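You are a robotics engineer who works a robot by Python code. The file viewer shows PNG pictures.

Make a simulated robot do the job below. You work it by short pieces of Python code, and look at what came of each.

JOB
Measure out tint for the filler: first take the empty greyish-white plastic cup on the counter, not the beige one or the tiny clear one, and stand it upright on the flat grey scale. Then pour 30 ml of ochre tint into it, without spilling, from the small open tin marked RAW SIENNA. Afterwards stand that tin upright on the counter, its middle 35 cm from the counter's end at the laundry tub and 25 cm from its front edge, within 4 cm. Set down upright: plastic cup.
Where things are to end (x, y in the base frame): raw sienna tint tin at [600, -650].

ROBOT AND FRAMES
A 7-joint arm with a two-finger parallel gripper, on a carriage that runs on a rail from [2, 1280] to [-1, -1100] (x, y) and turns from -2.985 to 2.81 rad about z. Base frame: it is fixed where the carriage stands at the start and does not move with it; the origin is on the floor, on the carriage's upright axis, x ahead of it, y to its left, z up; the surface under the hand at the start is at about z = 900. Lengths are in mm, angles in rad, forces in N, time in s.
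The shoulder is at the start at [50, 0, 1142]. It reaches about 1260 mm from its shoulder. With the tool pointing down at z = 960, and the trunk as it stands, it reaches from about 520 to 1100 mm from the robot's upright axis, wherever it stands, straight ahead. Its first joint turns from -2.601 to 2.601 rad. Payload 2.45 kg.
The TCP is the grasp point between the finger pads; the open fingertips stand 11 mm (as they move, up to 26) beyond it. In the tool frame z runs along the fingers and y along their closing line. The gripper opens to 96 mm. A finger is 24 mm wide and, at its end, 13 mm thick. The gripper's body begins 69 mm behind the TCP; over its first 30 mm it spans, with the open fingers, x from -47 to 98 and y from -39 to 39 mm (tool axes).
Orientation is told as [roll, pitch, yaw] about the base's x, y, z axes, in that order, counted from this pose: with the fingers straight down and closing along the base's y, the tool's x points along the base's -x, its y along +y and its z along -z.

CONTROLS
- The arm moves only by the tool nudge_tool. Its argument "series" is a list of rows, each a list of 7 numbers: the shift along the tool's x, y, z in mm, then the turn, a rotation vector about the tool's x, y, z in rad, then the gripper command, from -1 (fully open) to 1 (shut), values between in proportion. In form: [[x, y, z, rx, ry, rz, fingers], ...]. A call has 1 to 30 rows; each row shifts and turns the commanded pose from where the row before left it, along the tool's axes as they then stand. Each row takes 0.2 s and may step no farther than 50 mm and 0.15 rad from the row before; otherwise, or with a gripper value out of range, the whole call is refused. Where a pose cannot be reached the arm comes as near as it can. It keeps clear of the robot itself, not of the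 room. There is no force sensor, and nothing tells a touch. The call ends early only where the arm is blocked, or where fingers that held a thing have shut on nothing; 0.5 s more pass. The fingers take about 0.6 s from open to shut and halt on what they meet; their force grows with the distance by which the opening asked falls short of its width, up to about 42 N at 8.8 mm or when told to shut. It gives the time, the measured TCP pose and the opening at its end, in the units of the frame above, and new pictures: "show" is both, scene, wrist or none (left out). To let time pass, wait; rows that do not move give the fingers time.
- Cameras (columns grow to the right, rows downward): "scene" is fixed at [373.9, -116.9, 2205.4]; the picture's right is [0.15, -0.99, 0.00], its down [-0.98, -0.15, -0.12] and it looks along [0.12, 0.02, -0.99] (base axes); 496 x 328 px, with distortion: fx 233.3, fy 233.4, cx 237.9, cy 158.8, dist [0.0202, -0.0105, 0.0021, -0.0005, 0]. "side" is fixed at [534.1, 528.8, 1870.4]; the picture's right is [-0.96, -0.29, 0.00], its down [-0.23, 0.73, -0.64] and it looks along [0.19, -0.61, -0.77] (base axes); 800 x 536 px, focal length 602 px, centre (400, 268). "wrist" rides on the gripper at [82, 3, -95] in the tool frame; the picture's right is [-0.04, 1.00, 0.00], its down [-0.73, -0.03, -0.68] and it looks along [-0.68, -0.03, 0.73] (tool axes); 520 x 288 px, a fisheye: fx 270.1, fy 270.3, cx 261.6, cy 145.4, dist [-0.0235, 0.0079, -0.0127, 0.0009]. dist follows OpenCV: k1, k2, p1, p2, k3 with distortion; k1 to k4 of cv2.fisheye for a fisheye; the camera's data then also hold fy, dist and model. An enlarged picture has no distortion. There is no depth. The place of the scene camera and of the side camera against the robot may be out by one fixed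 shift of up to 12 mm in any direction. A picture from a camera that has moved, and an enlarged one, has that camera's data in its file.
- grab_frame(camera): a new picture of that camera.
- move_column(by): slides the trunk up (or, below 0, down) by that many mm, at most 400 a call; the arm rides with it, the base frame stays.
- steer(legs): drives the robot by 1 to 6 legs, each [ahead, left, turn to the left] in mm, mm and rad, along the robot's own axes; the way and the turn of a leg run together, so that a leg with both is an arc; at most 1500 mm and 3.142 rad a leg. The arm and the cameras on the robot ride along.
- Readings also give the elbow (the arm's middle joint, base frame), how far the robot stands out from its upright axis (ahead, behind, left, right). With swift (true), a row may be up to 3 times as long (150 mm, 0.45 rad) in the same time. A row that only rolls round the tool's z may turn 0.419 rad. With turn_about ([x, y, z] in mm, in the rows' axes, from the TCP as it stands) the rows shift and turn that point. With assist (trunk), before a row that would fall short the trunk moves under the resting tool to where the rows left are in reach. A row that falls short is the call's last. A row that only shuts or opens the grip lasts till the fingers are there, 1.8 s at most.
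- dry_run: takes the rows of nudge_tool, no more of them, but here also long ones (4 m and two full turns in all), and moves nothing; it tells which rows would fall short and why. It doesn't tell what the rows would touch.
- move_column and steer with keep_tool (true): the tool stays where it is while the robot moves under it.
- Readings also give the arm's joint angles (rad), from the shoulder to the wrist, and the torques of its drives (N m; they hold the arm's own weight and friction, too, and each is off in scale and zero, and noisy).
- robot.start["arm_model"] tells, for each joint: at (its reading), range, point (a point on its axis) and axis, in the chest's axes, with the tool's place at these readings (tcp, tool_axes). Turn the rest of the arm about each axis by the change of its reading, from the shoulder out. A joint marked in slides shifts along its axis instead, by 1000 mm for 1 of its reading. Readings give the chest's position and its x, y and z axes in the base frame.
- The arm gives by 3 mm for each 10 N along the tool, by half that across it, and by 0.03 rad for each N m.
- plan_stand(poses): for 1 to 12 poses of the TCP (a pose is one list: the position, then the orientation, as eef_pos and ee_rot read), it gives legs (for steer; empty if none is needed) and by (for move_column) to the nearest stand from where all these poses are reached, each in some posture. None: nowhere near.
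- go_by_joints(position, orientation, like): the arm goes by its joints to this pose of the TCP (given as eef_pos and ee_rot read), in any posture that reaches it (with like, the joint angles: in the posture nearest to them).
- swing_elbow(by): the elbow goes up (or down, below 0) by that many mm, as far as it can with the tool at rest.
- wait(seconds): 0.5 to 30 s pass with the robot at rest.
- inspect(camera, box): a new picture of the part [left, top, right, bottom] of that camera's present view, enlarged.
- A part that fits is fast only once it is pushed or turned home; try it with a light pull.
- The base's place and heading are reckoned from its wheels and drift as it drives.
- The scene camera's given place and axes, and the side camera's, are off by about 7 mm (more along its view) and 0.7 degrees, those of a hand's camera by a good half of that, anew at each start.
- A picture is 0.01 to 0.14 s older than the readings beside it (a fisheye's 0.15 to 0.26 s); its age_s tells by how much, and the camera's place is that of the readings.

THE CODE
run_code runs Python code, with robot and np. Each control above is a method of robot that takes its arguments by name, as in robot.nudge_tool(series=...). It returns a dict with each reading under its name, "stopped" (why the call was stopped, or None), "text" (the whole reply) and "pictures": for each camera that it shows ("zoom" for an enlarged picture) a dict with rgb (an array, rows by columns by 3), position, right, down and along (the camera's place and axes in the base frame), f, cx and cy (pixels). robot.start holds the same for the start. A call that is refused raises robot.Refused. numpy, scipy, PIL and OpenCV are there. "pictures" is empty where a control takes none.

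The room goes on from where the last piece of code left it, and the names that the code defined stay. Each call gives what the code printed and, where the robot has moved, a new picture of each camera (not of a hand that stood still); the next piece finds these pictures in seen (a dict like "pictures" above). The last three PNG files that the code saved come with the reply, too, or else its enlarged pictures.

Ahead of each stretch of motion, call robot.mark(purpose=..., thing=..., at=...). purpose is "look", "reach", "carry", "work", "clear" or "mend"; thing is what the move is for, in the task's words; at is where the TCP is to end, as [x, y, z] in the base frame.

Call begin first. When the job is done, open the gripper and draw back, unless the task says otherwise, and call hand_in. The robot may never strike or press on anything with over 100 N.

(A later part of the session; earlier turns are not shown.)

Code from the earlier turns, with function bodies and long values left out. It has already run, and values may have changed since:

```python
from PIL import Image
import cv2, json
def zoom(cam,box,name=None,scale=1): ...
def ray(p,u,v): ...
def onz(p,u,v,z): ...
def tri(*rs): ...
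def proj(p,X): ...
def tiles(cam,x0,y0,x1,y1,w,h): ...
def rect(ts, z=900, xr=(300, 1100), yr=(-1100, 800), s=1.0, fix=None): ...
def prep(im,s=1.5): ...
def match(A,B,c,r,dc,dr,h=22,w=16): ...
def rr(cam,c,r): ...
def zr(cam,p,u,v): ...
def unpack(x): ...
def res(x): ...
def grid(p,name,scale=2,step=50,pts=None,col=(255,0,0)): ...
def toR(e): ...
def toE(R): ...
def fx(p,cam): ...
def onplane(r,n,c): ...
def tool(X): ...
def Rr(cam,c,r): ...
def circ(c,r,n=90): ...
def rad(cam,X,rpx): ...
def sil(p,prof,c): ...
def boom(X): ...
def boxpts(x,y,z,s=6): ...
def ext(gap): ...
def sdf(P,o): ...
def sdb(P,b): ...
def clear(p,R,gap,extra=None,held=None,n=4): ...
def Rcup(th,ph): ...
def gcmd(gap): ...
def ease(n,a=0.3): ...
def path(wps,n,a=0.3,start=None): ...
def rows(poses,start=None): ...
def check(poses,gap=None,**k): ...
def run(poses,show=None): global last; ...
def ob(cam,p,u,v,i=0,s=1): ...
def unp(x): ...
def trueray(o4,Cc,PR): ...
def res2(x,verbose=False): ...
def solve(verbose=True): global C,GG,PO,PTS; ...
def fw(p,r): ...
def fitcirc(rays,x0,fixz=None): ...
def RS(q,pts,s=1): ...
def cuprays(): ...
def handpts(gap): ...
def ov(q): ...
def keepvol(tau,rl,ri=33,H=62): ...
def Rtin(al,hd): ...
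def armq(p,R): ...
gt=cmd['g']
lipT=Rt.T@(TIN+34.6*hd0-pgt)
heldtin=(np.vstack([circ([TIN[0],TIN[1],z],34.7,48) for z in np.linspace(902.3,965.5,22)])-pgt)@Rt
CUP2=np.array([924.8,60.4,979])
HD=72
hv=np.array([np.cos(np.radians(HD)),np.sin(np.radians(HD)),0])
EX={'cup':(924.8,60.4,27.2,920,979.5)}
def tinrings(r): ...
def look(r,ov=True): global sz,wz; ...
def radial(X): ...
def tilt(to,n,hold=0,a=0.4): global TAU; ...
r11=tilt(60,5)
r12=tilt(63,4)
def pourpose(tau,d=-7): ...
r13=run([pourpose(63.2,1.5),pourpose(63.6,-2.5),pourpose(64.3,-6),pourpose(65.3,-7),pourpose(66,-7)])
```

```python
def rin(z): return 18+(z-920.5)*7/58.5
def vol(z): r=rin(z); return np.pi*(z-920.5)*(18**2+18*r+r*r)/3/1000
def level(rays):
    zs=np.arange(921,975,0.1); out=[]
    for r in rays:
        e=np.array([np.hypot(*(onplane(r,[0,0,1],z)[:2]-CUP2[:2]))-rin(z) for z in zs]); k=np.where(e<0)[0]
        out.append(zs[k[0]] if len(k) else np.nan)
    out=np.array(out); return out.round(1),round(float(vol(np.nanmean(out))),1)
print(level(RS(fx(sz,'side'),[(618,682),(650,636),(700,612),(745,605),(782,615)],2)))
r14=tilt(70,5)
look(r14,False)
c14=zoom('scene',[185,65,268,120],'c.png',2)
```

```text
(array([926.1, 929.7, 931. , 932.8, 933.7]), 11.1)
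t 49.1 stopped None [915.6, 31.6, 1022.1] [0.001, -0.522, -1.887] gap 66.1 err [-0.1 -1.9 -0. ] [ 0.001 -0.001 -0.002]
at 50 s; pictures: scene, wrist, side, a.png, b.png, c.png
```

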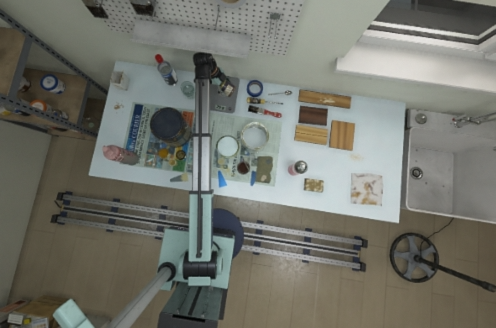

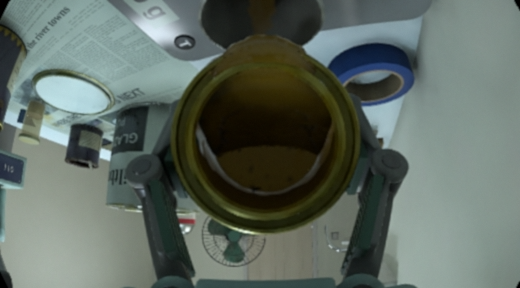

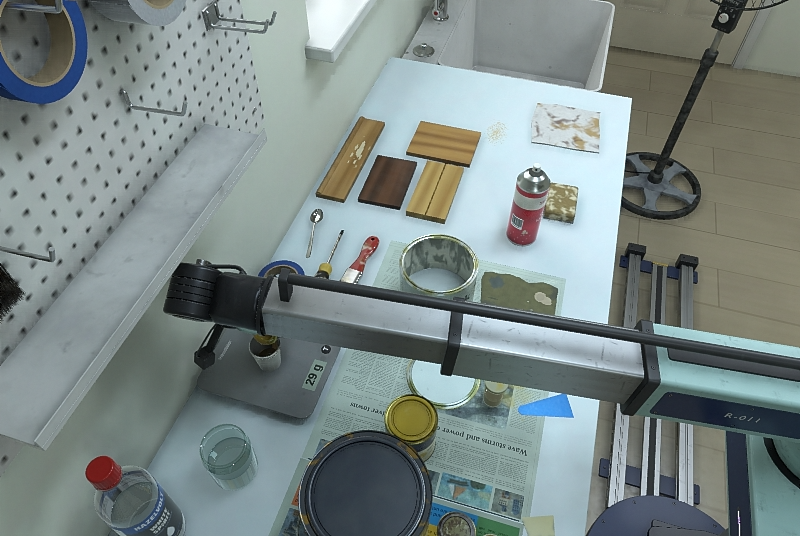

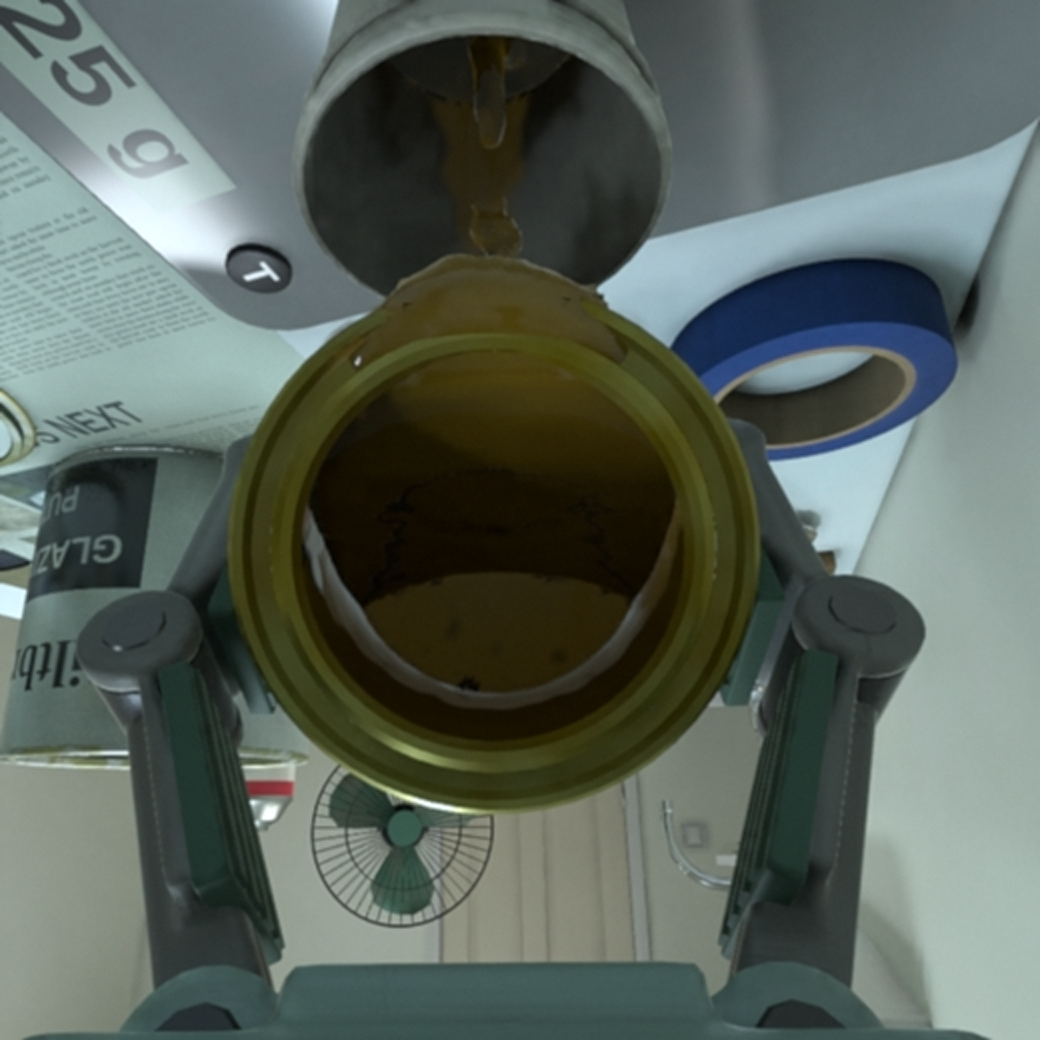

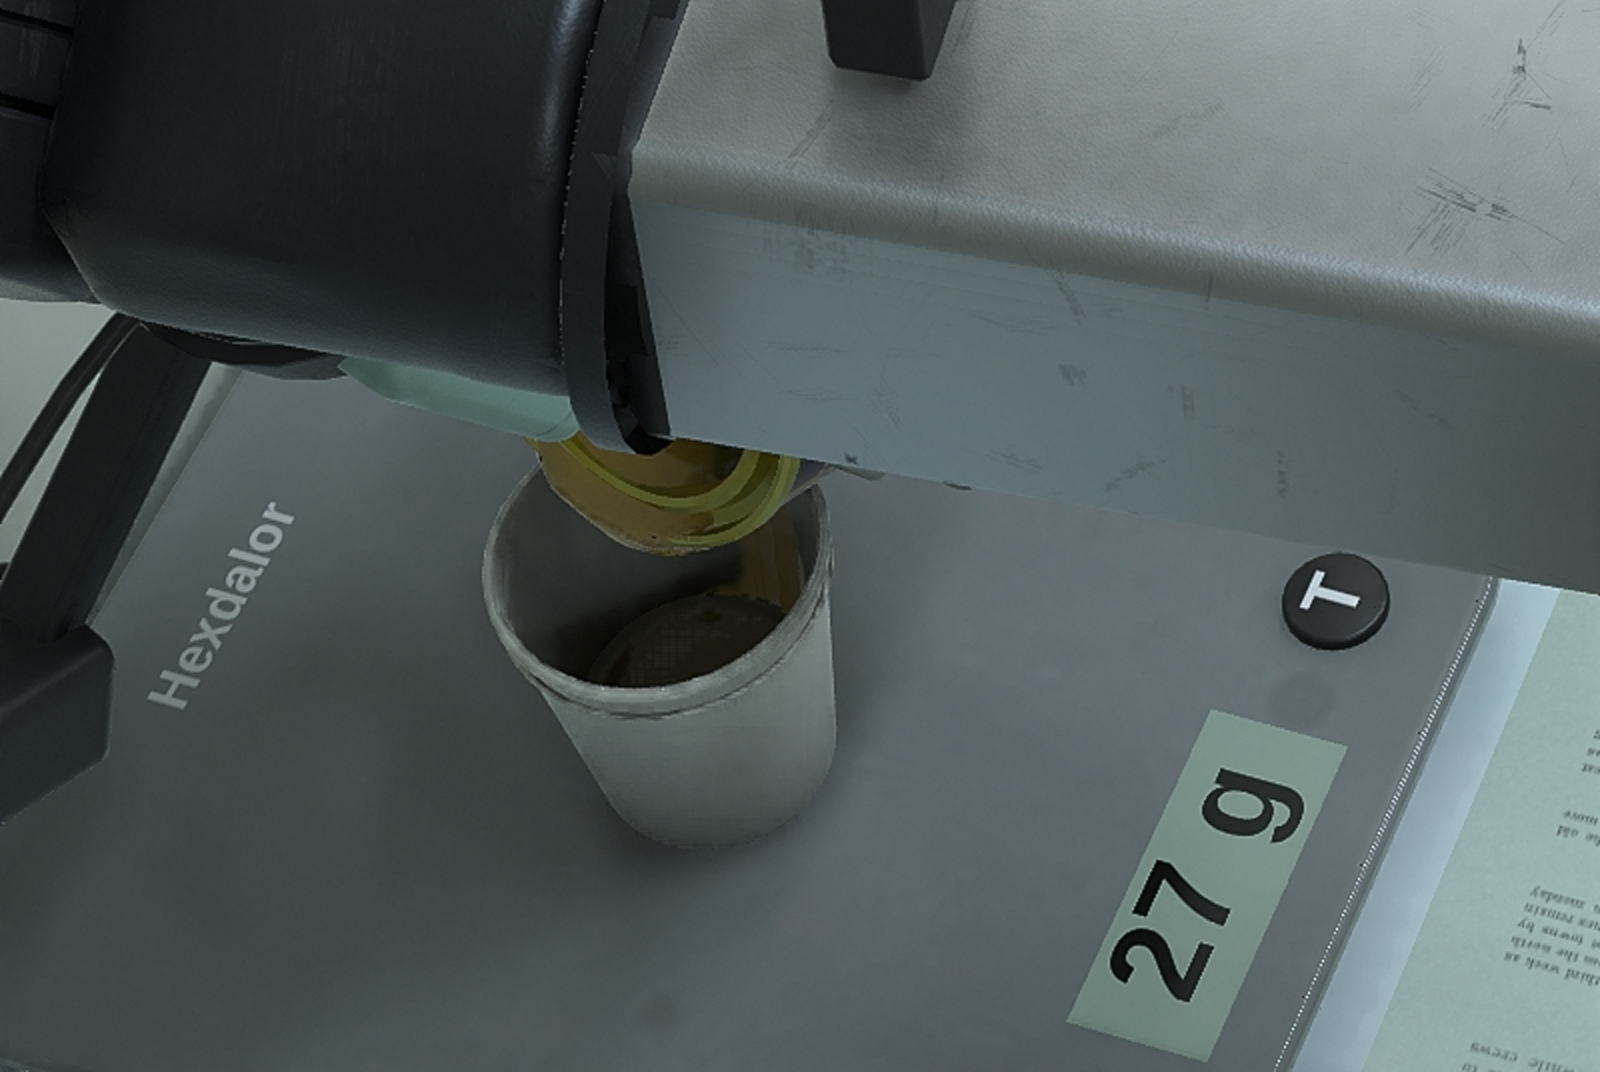

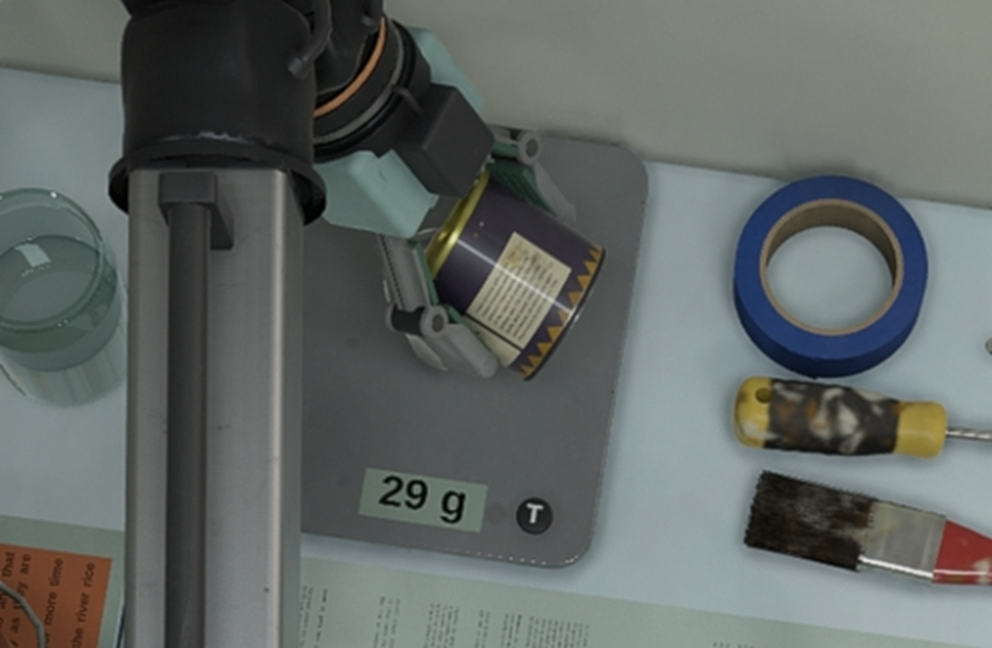

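```python
print(level(RS(fx(sz,'side'),[(590,675),(612,636),(660,604),(710,594),(760,600)],2)))
def cupshot(zs=(935,940,945)):
    global cz
    z=robot.inspect(camera='side',box=[205,310,340,400]); cz=z['pictures']['zoom']; q=fx(cz,'side')
    im=(255*(cz['rgb'][110:390,240:470]/255.)**0.55).astype(np.uint8); im=cv2.resize(im,None,fx=4,fy=4,interpolation=cv2.INTER_CUBIC); im2=im.copy()
    for zz,col in zip(zs,[(255,0,0),(0,255,0),(0,100,255)]):
        for u,v in proj(q,circ([CUP2[0],CUP2[1],zz],rin(zz),100)): cv2.circle(im2,(int((u+.5-240)*4),int((v+.5-110)*4)),1,col,-1)
    Image.fromarray(np.hstack([im,im2])).save('a.png'); Image.fromarray(cz['rgb']).save('b.png'); print([(zz,round(vol(zz),1)) for zz in zs])
cupshot()
```

```text
(array([934.5, 935.8, 935.7, 935.2, 935.1]), 16.5)
[(935, 16.2), (940, 22.5), (945, 29.2)]
at 52 s; pictures: a.png, b.png
```

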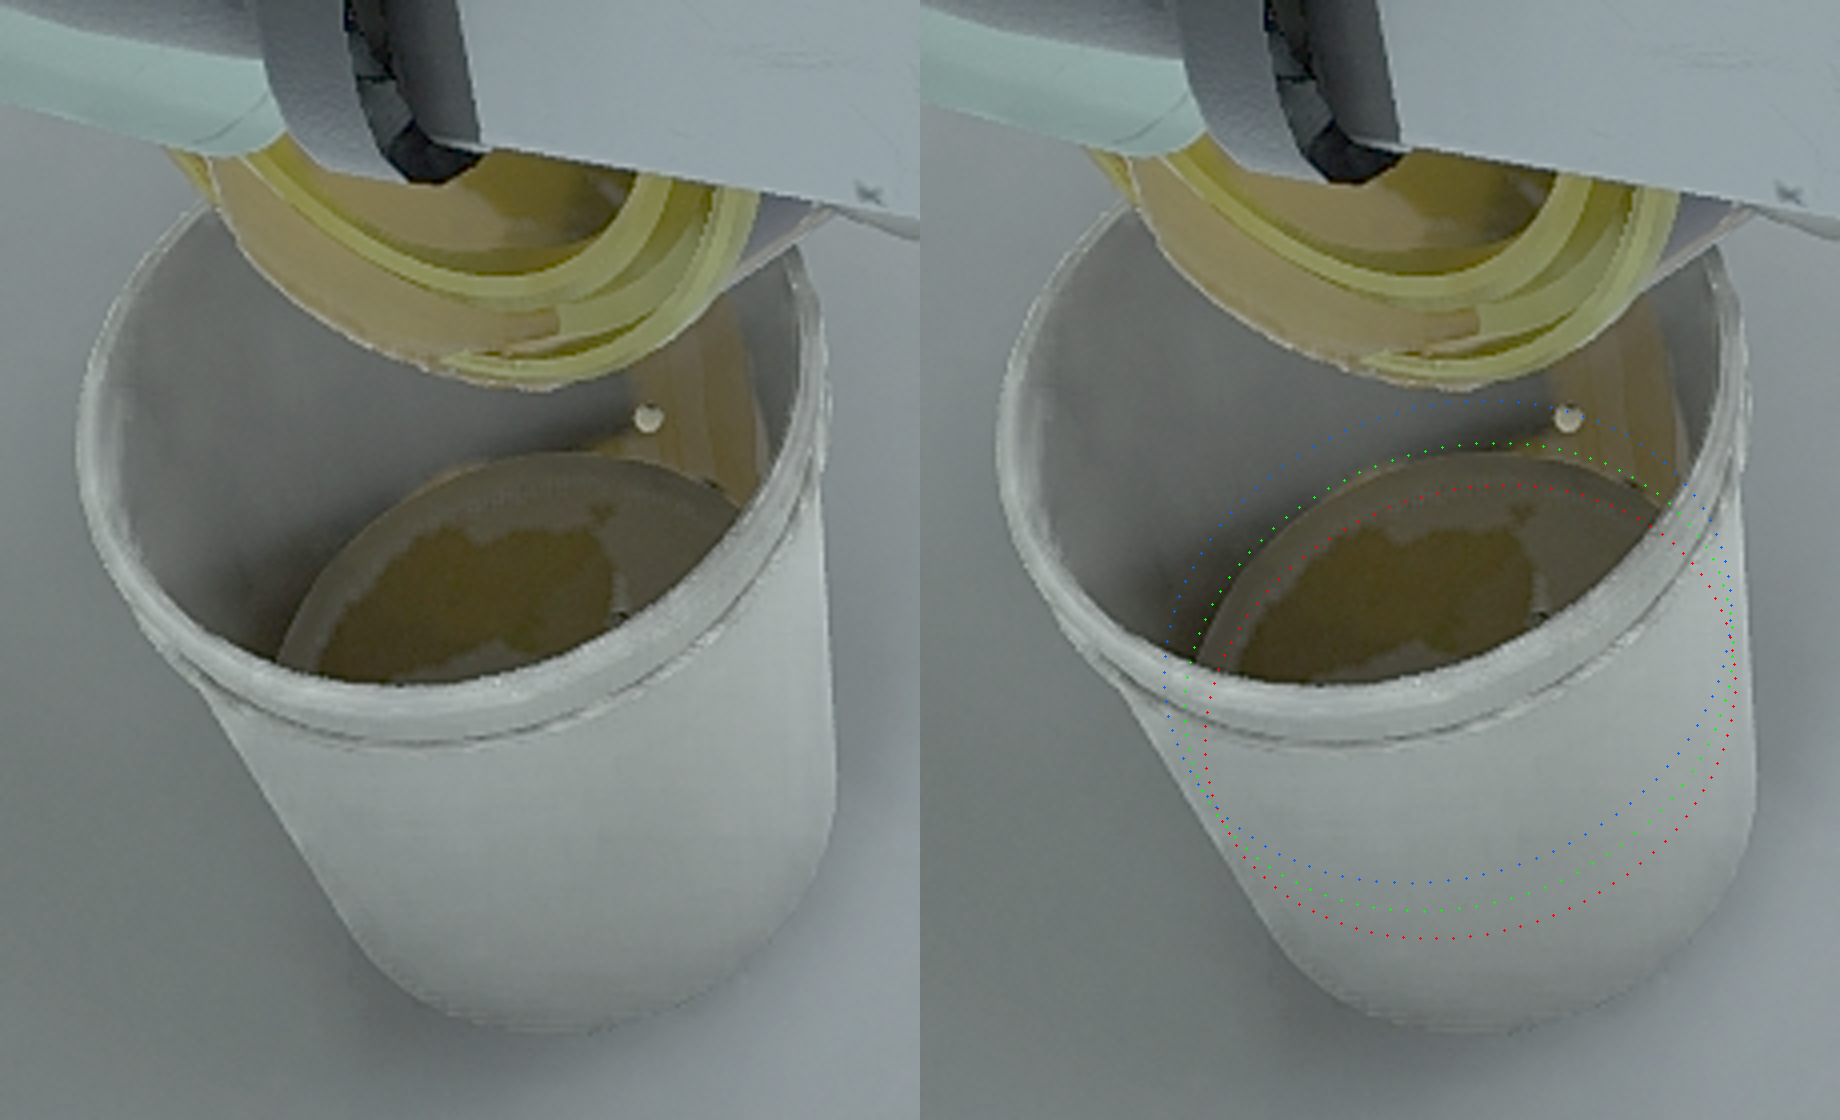

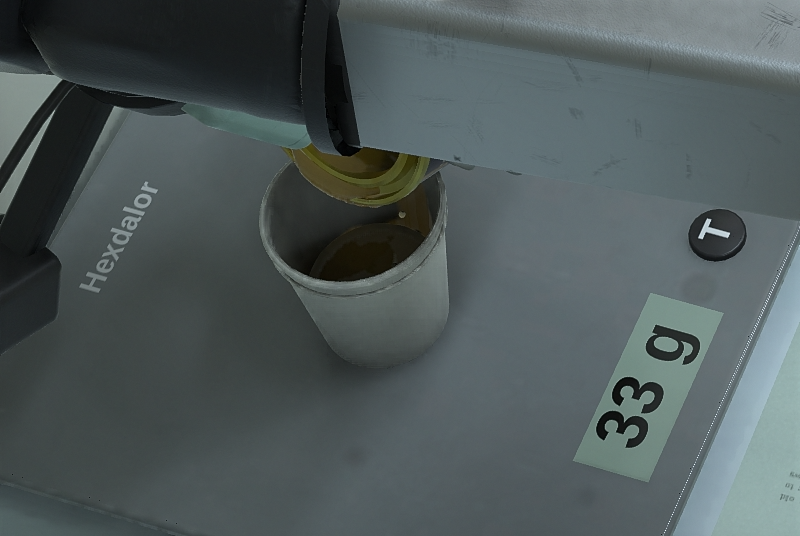

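```python
cz0=cz
cupshot()
wq=robot.inspect(camera='wrist',box=[195,0,335,80])['pictures']['zoom']
Image.fromarray(cv2.resize((255*(wq['rgb']/255.)**0.5).astype(np.uint8),None,fx=2,fy=2,interpolation=cv2.INTER_CUBIC)).save('c.png')
def axd(r):
    o,d=r; t=((CUP2[:2]-o[:2])@d[:2])/(d[:2]@d[:2]); X=o+t*d; return round(X[2],1),round(float(np.hypot(*(X[:2]-CUP2[:2]))),1)
def CR(p,pts): q=fx(p,'side'); return [ray(q,u/4+240-.5,v/4+110-.5) for u,v in pts]
print('left',[axd(r) for r in CR(cz0,[(205,692),(255,772),(300,845),(345,915)])])
print('right',[axd(r) for r in CR(cz0,[(820,490),(827,600),(832,700),(835,790)])])
e=CR(cz0,[(278,662),(305,598),(355,540),(420,494),(490,464),(560,451),(630,457),(690,477),(738,508)])
print(level(e))
for z in (937,939,941,943): print(z,[round(float(np.hypot(*(onplane(r,[0,0,1],z)[:2]-CUP2[:2]))),1) for r in e])
```

```text
[(935, 16.2), (940, 22.5), (945, 29.2)]
left [(np.float64(953.3), 23.3), (np.float64(940.9), 21.8), (np.float64(929.5), 20.4), (np.float64(918.2), 19.0)]
right [(np.float64(952.9), 23.3), (np.float64(938.4), 21.6), (np.float64(924.9), 19.9), (np.float64(912.7), 18.3)]
(array([939. , 939.1, 939. , 938.9, 939.1, 939.2, 938.9, 938.6, 938.1]), 21.1)
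937 [20.9, 21.2, 21.4, 21.5, 21.6, 21.6, 21.3, 20.9, 20.5]
939 [20.2, 20.3, 20.2, 20.1, 20.3, 20.3, 20.1, 19.9, 19.8]
941 [19.6, 19.3, 19.0, 18.8, 18.9, 19.0, 19.0, 19.0, 19.2]
943 [19.0, 18.5, 17.8, 17.5, 17.5, 17.8, 17.9, 18.2, 18.6]
at 55 s; pictures: a.png, b.png, c.png
```

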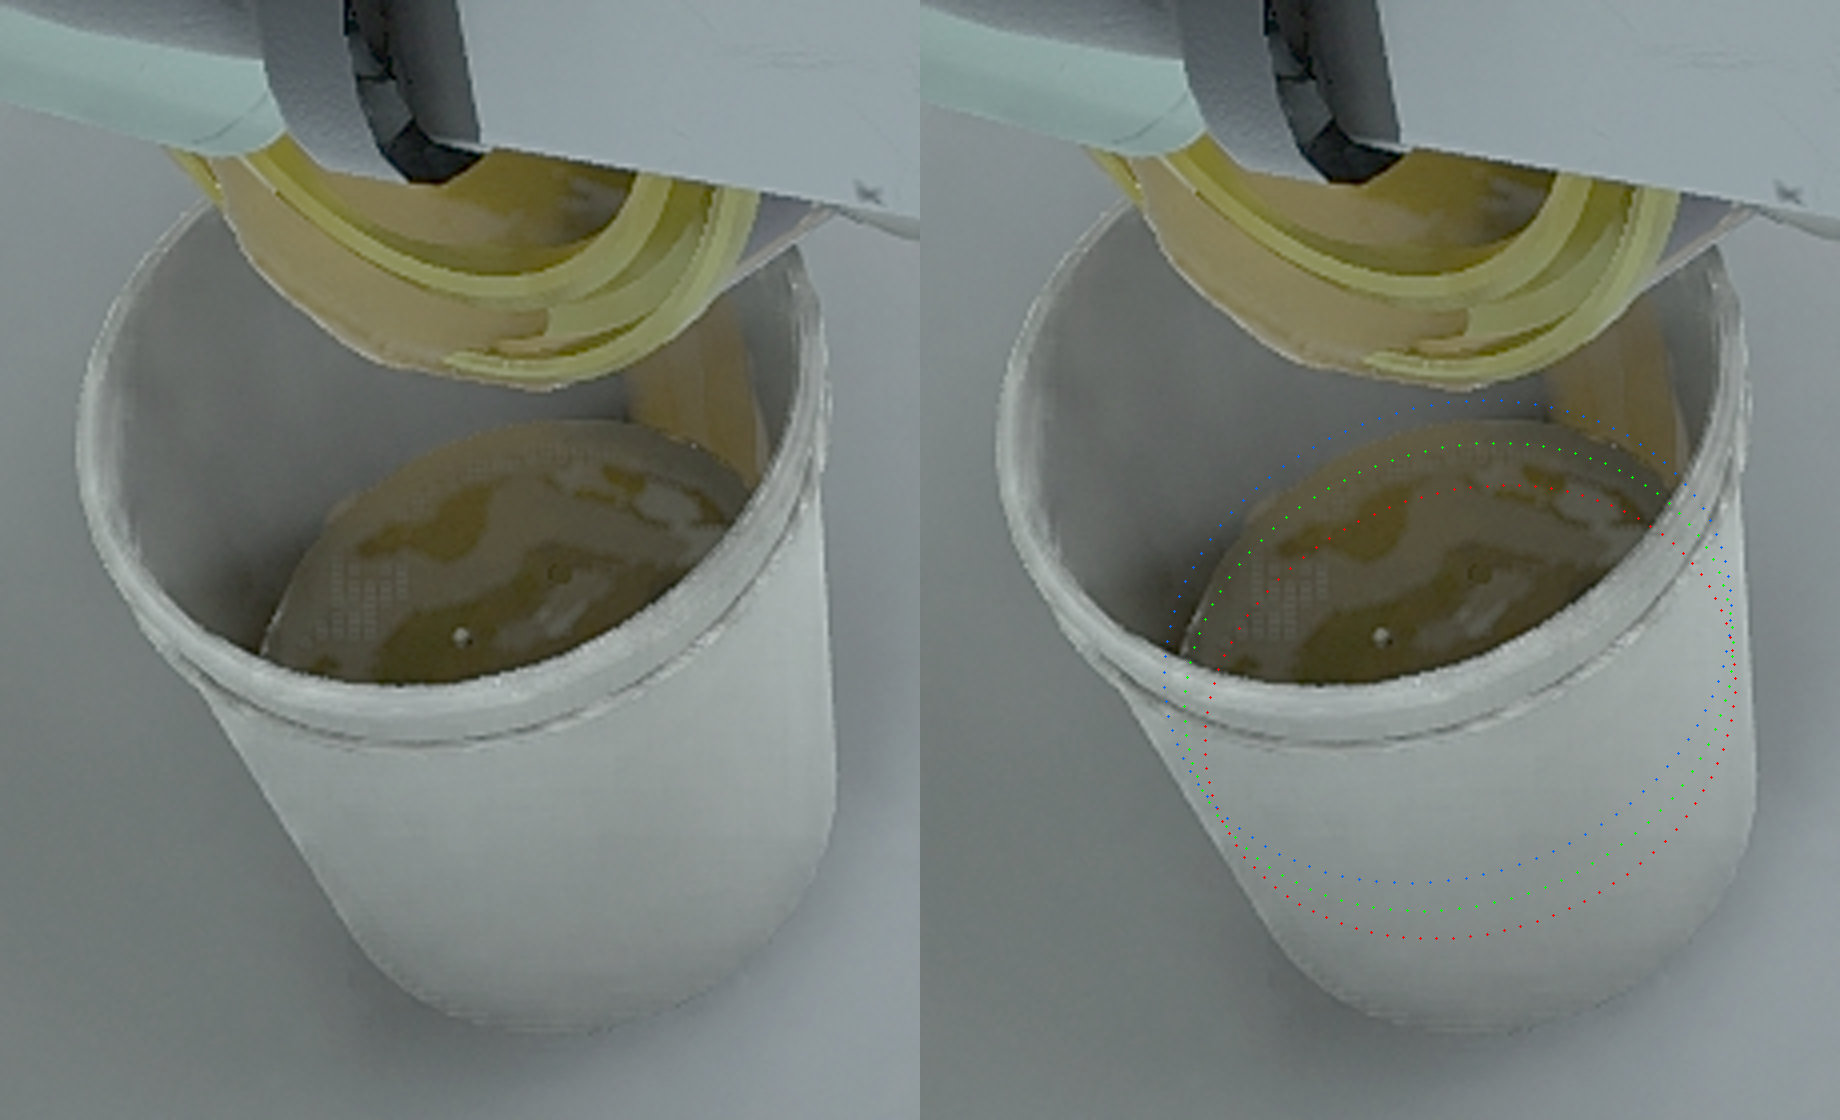

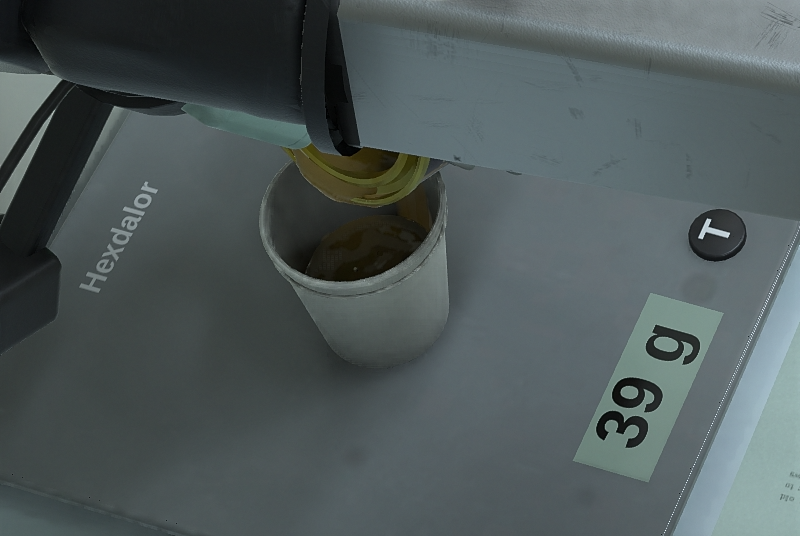

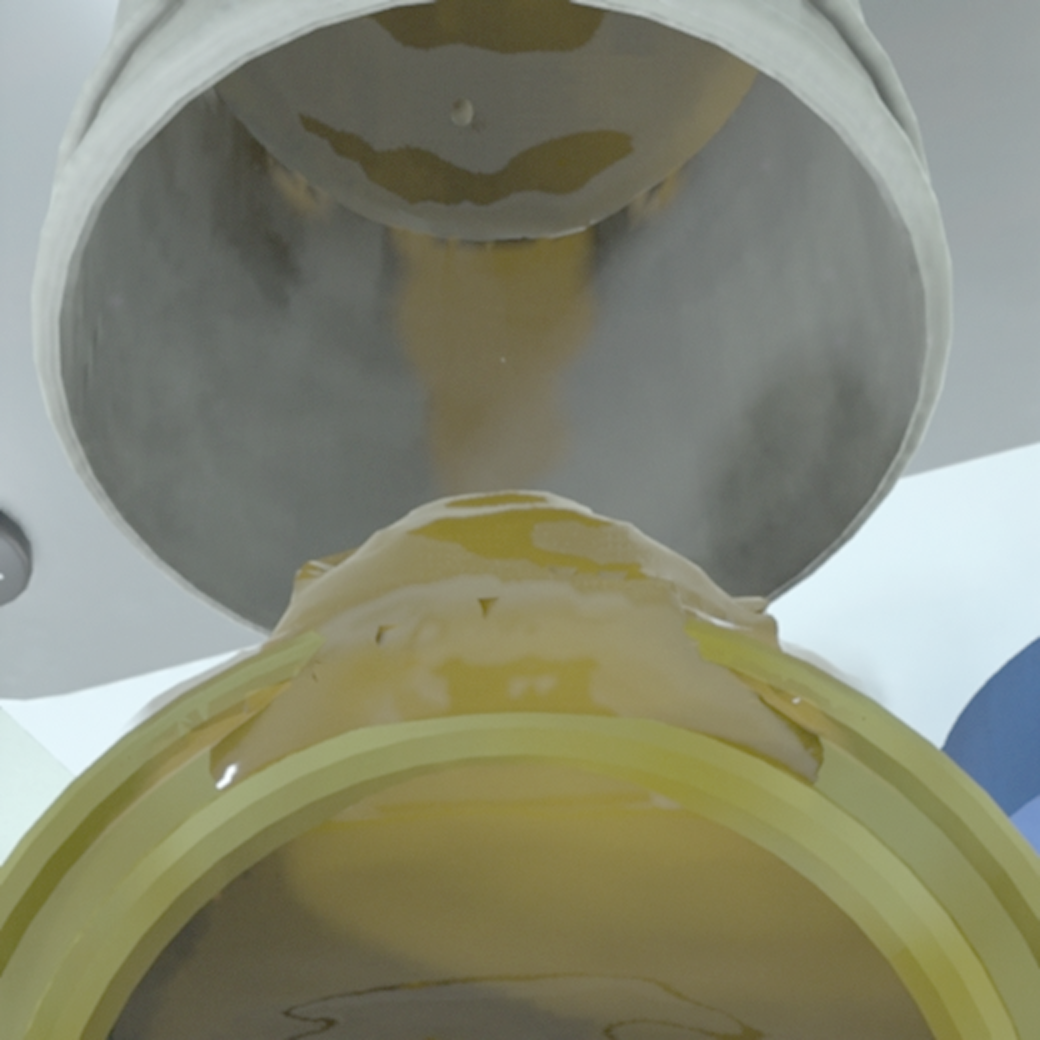

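```python
r15=run([pourpose(t) for t in (67,61,55,51,50)]); TAU=50
cupshot((940,945,950))
wz=zoom('wrist',[120,0,420,270],'c.png',2)
```

```text
t 57.0 stopped None [914.8, 27.6, 1025.6] [0.003, -0.175, -1.885] gap 66.1 err [ 1.   0.1 -0.4] [-0.001 -0.003  0.   ]
[(940, 22.5), (945, 29.2), (950, 36.3)]
at 58 s; pictures: scene, wrist, side, a.png, b.png, c.png
```

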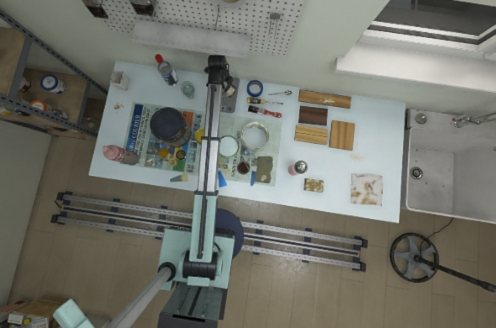

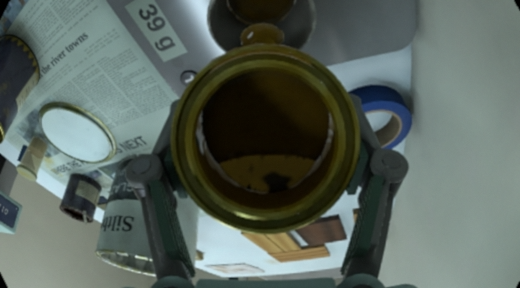

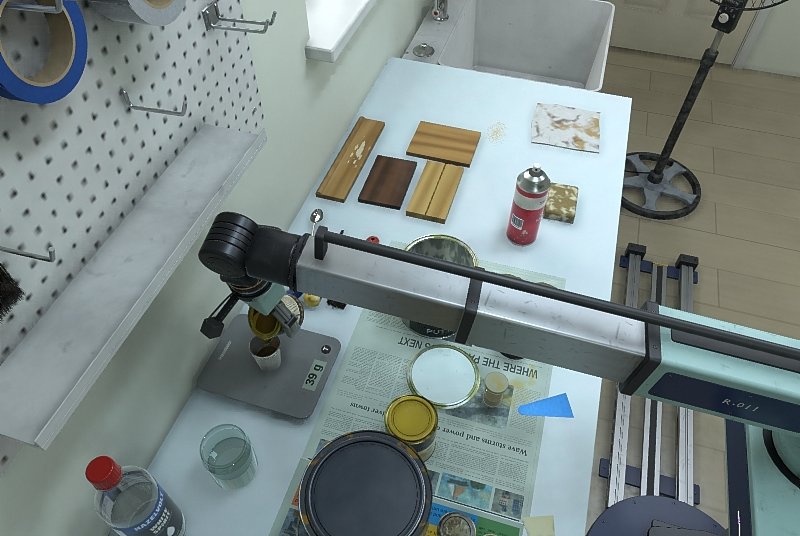

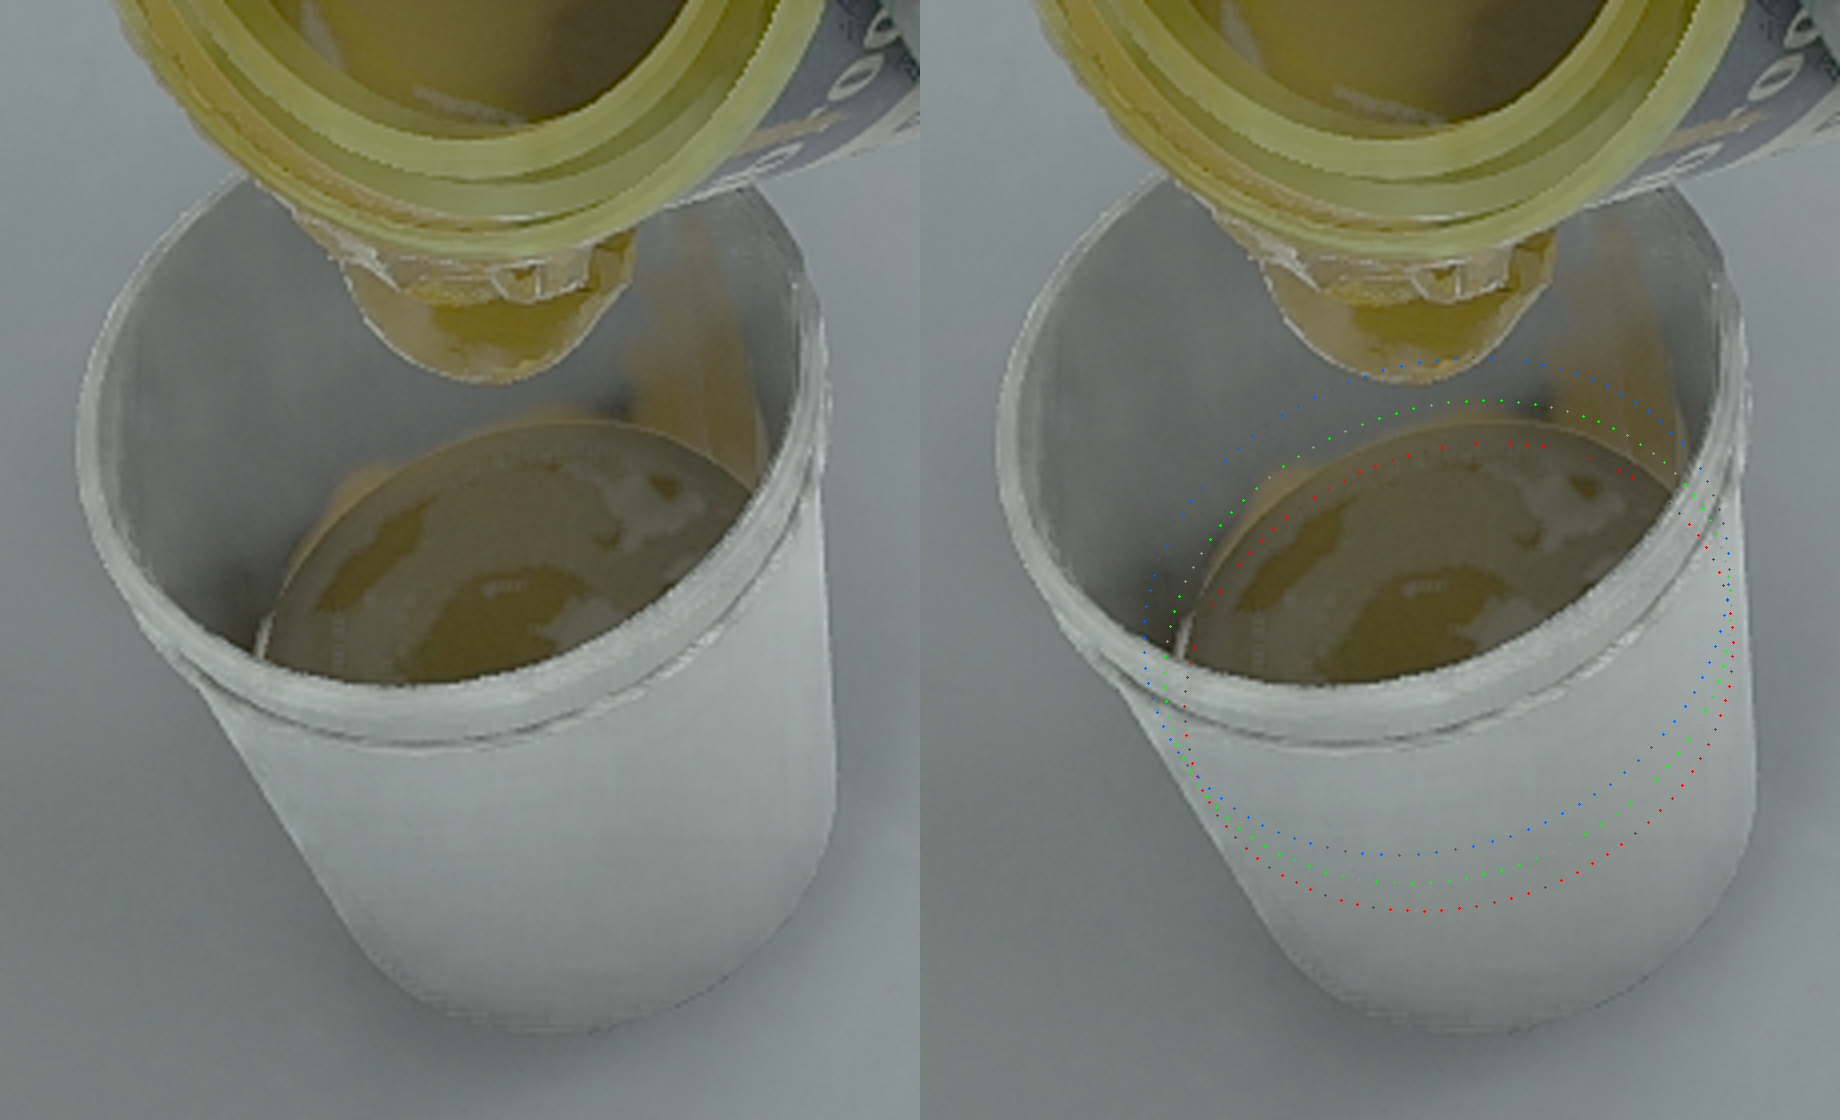

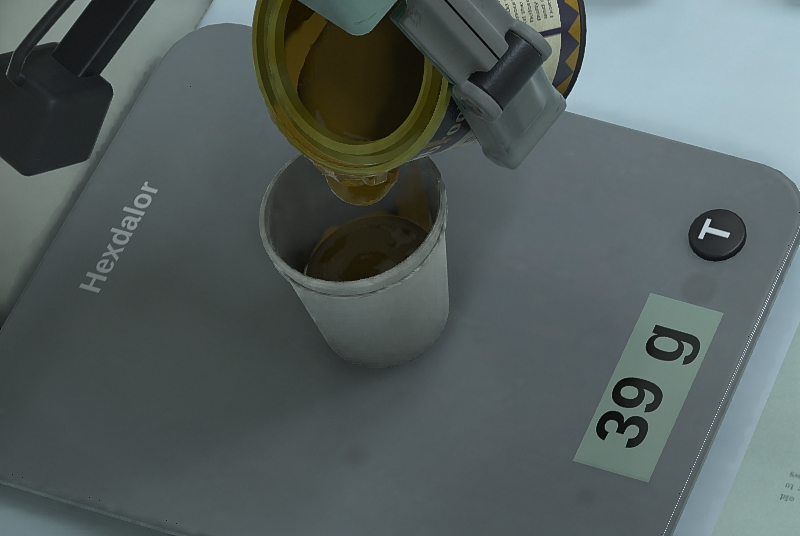

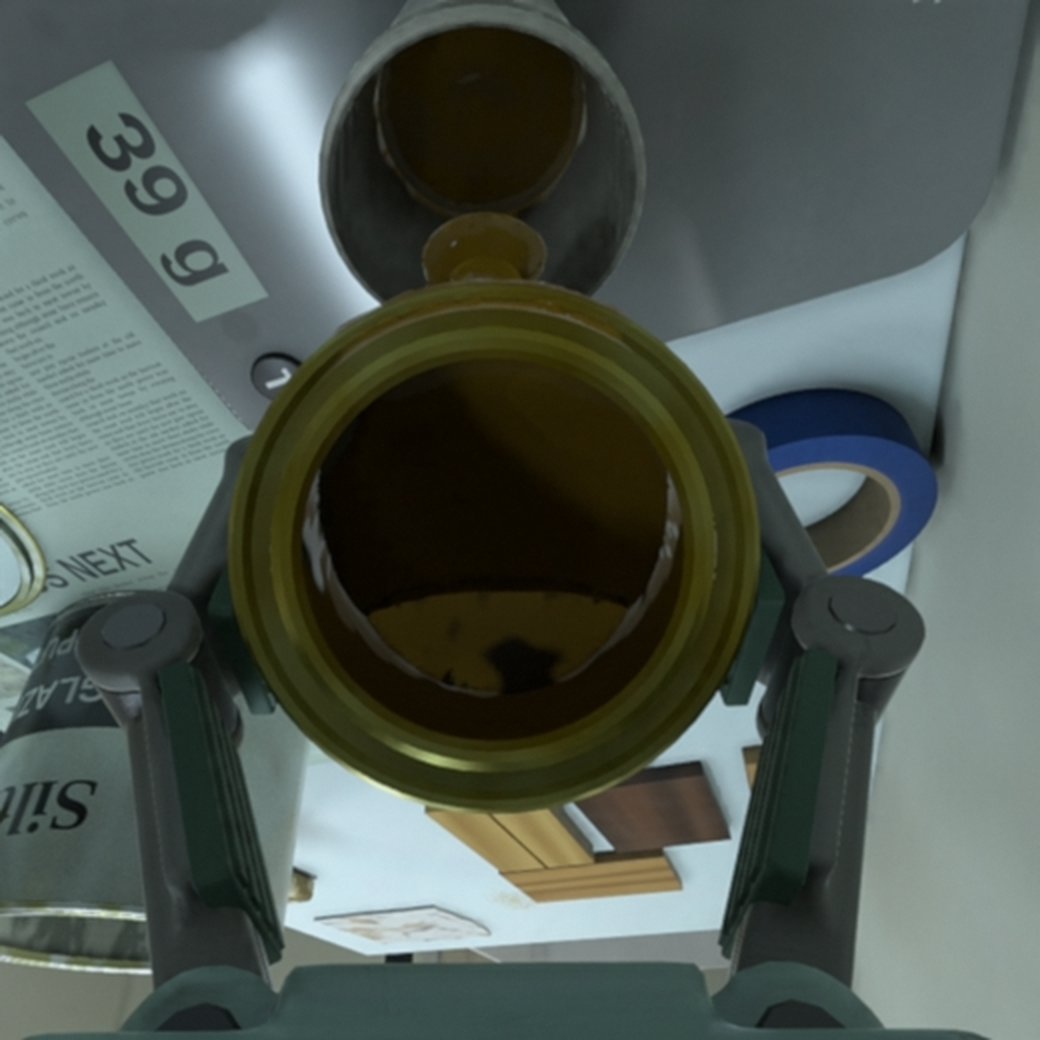

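```python
w15=wz
r16=robot.wait(seconds=2.0); print(r16['time'])
cupshot((940,945,950))
wz=zoom('wrist',[120,0,420,270],'c.png',2)
```

```text
60.7
[(940, 22.5), (945, 29.2), (950, 36.3)]
at 61 s; pictures: scene, wrist, side, a.png, b.png, c.png
```

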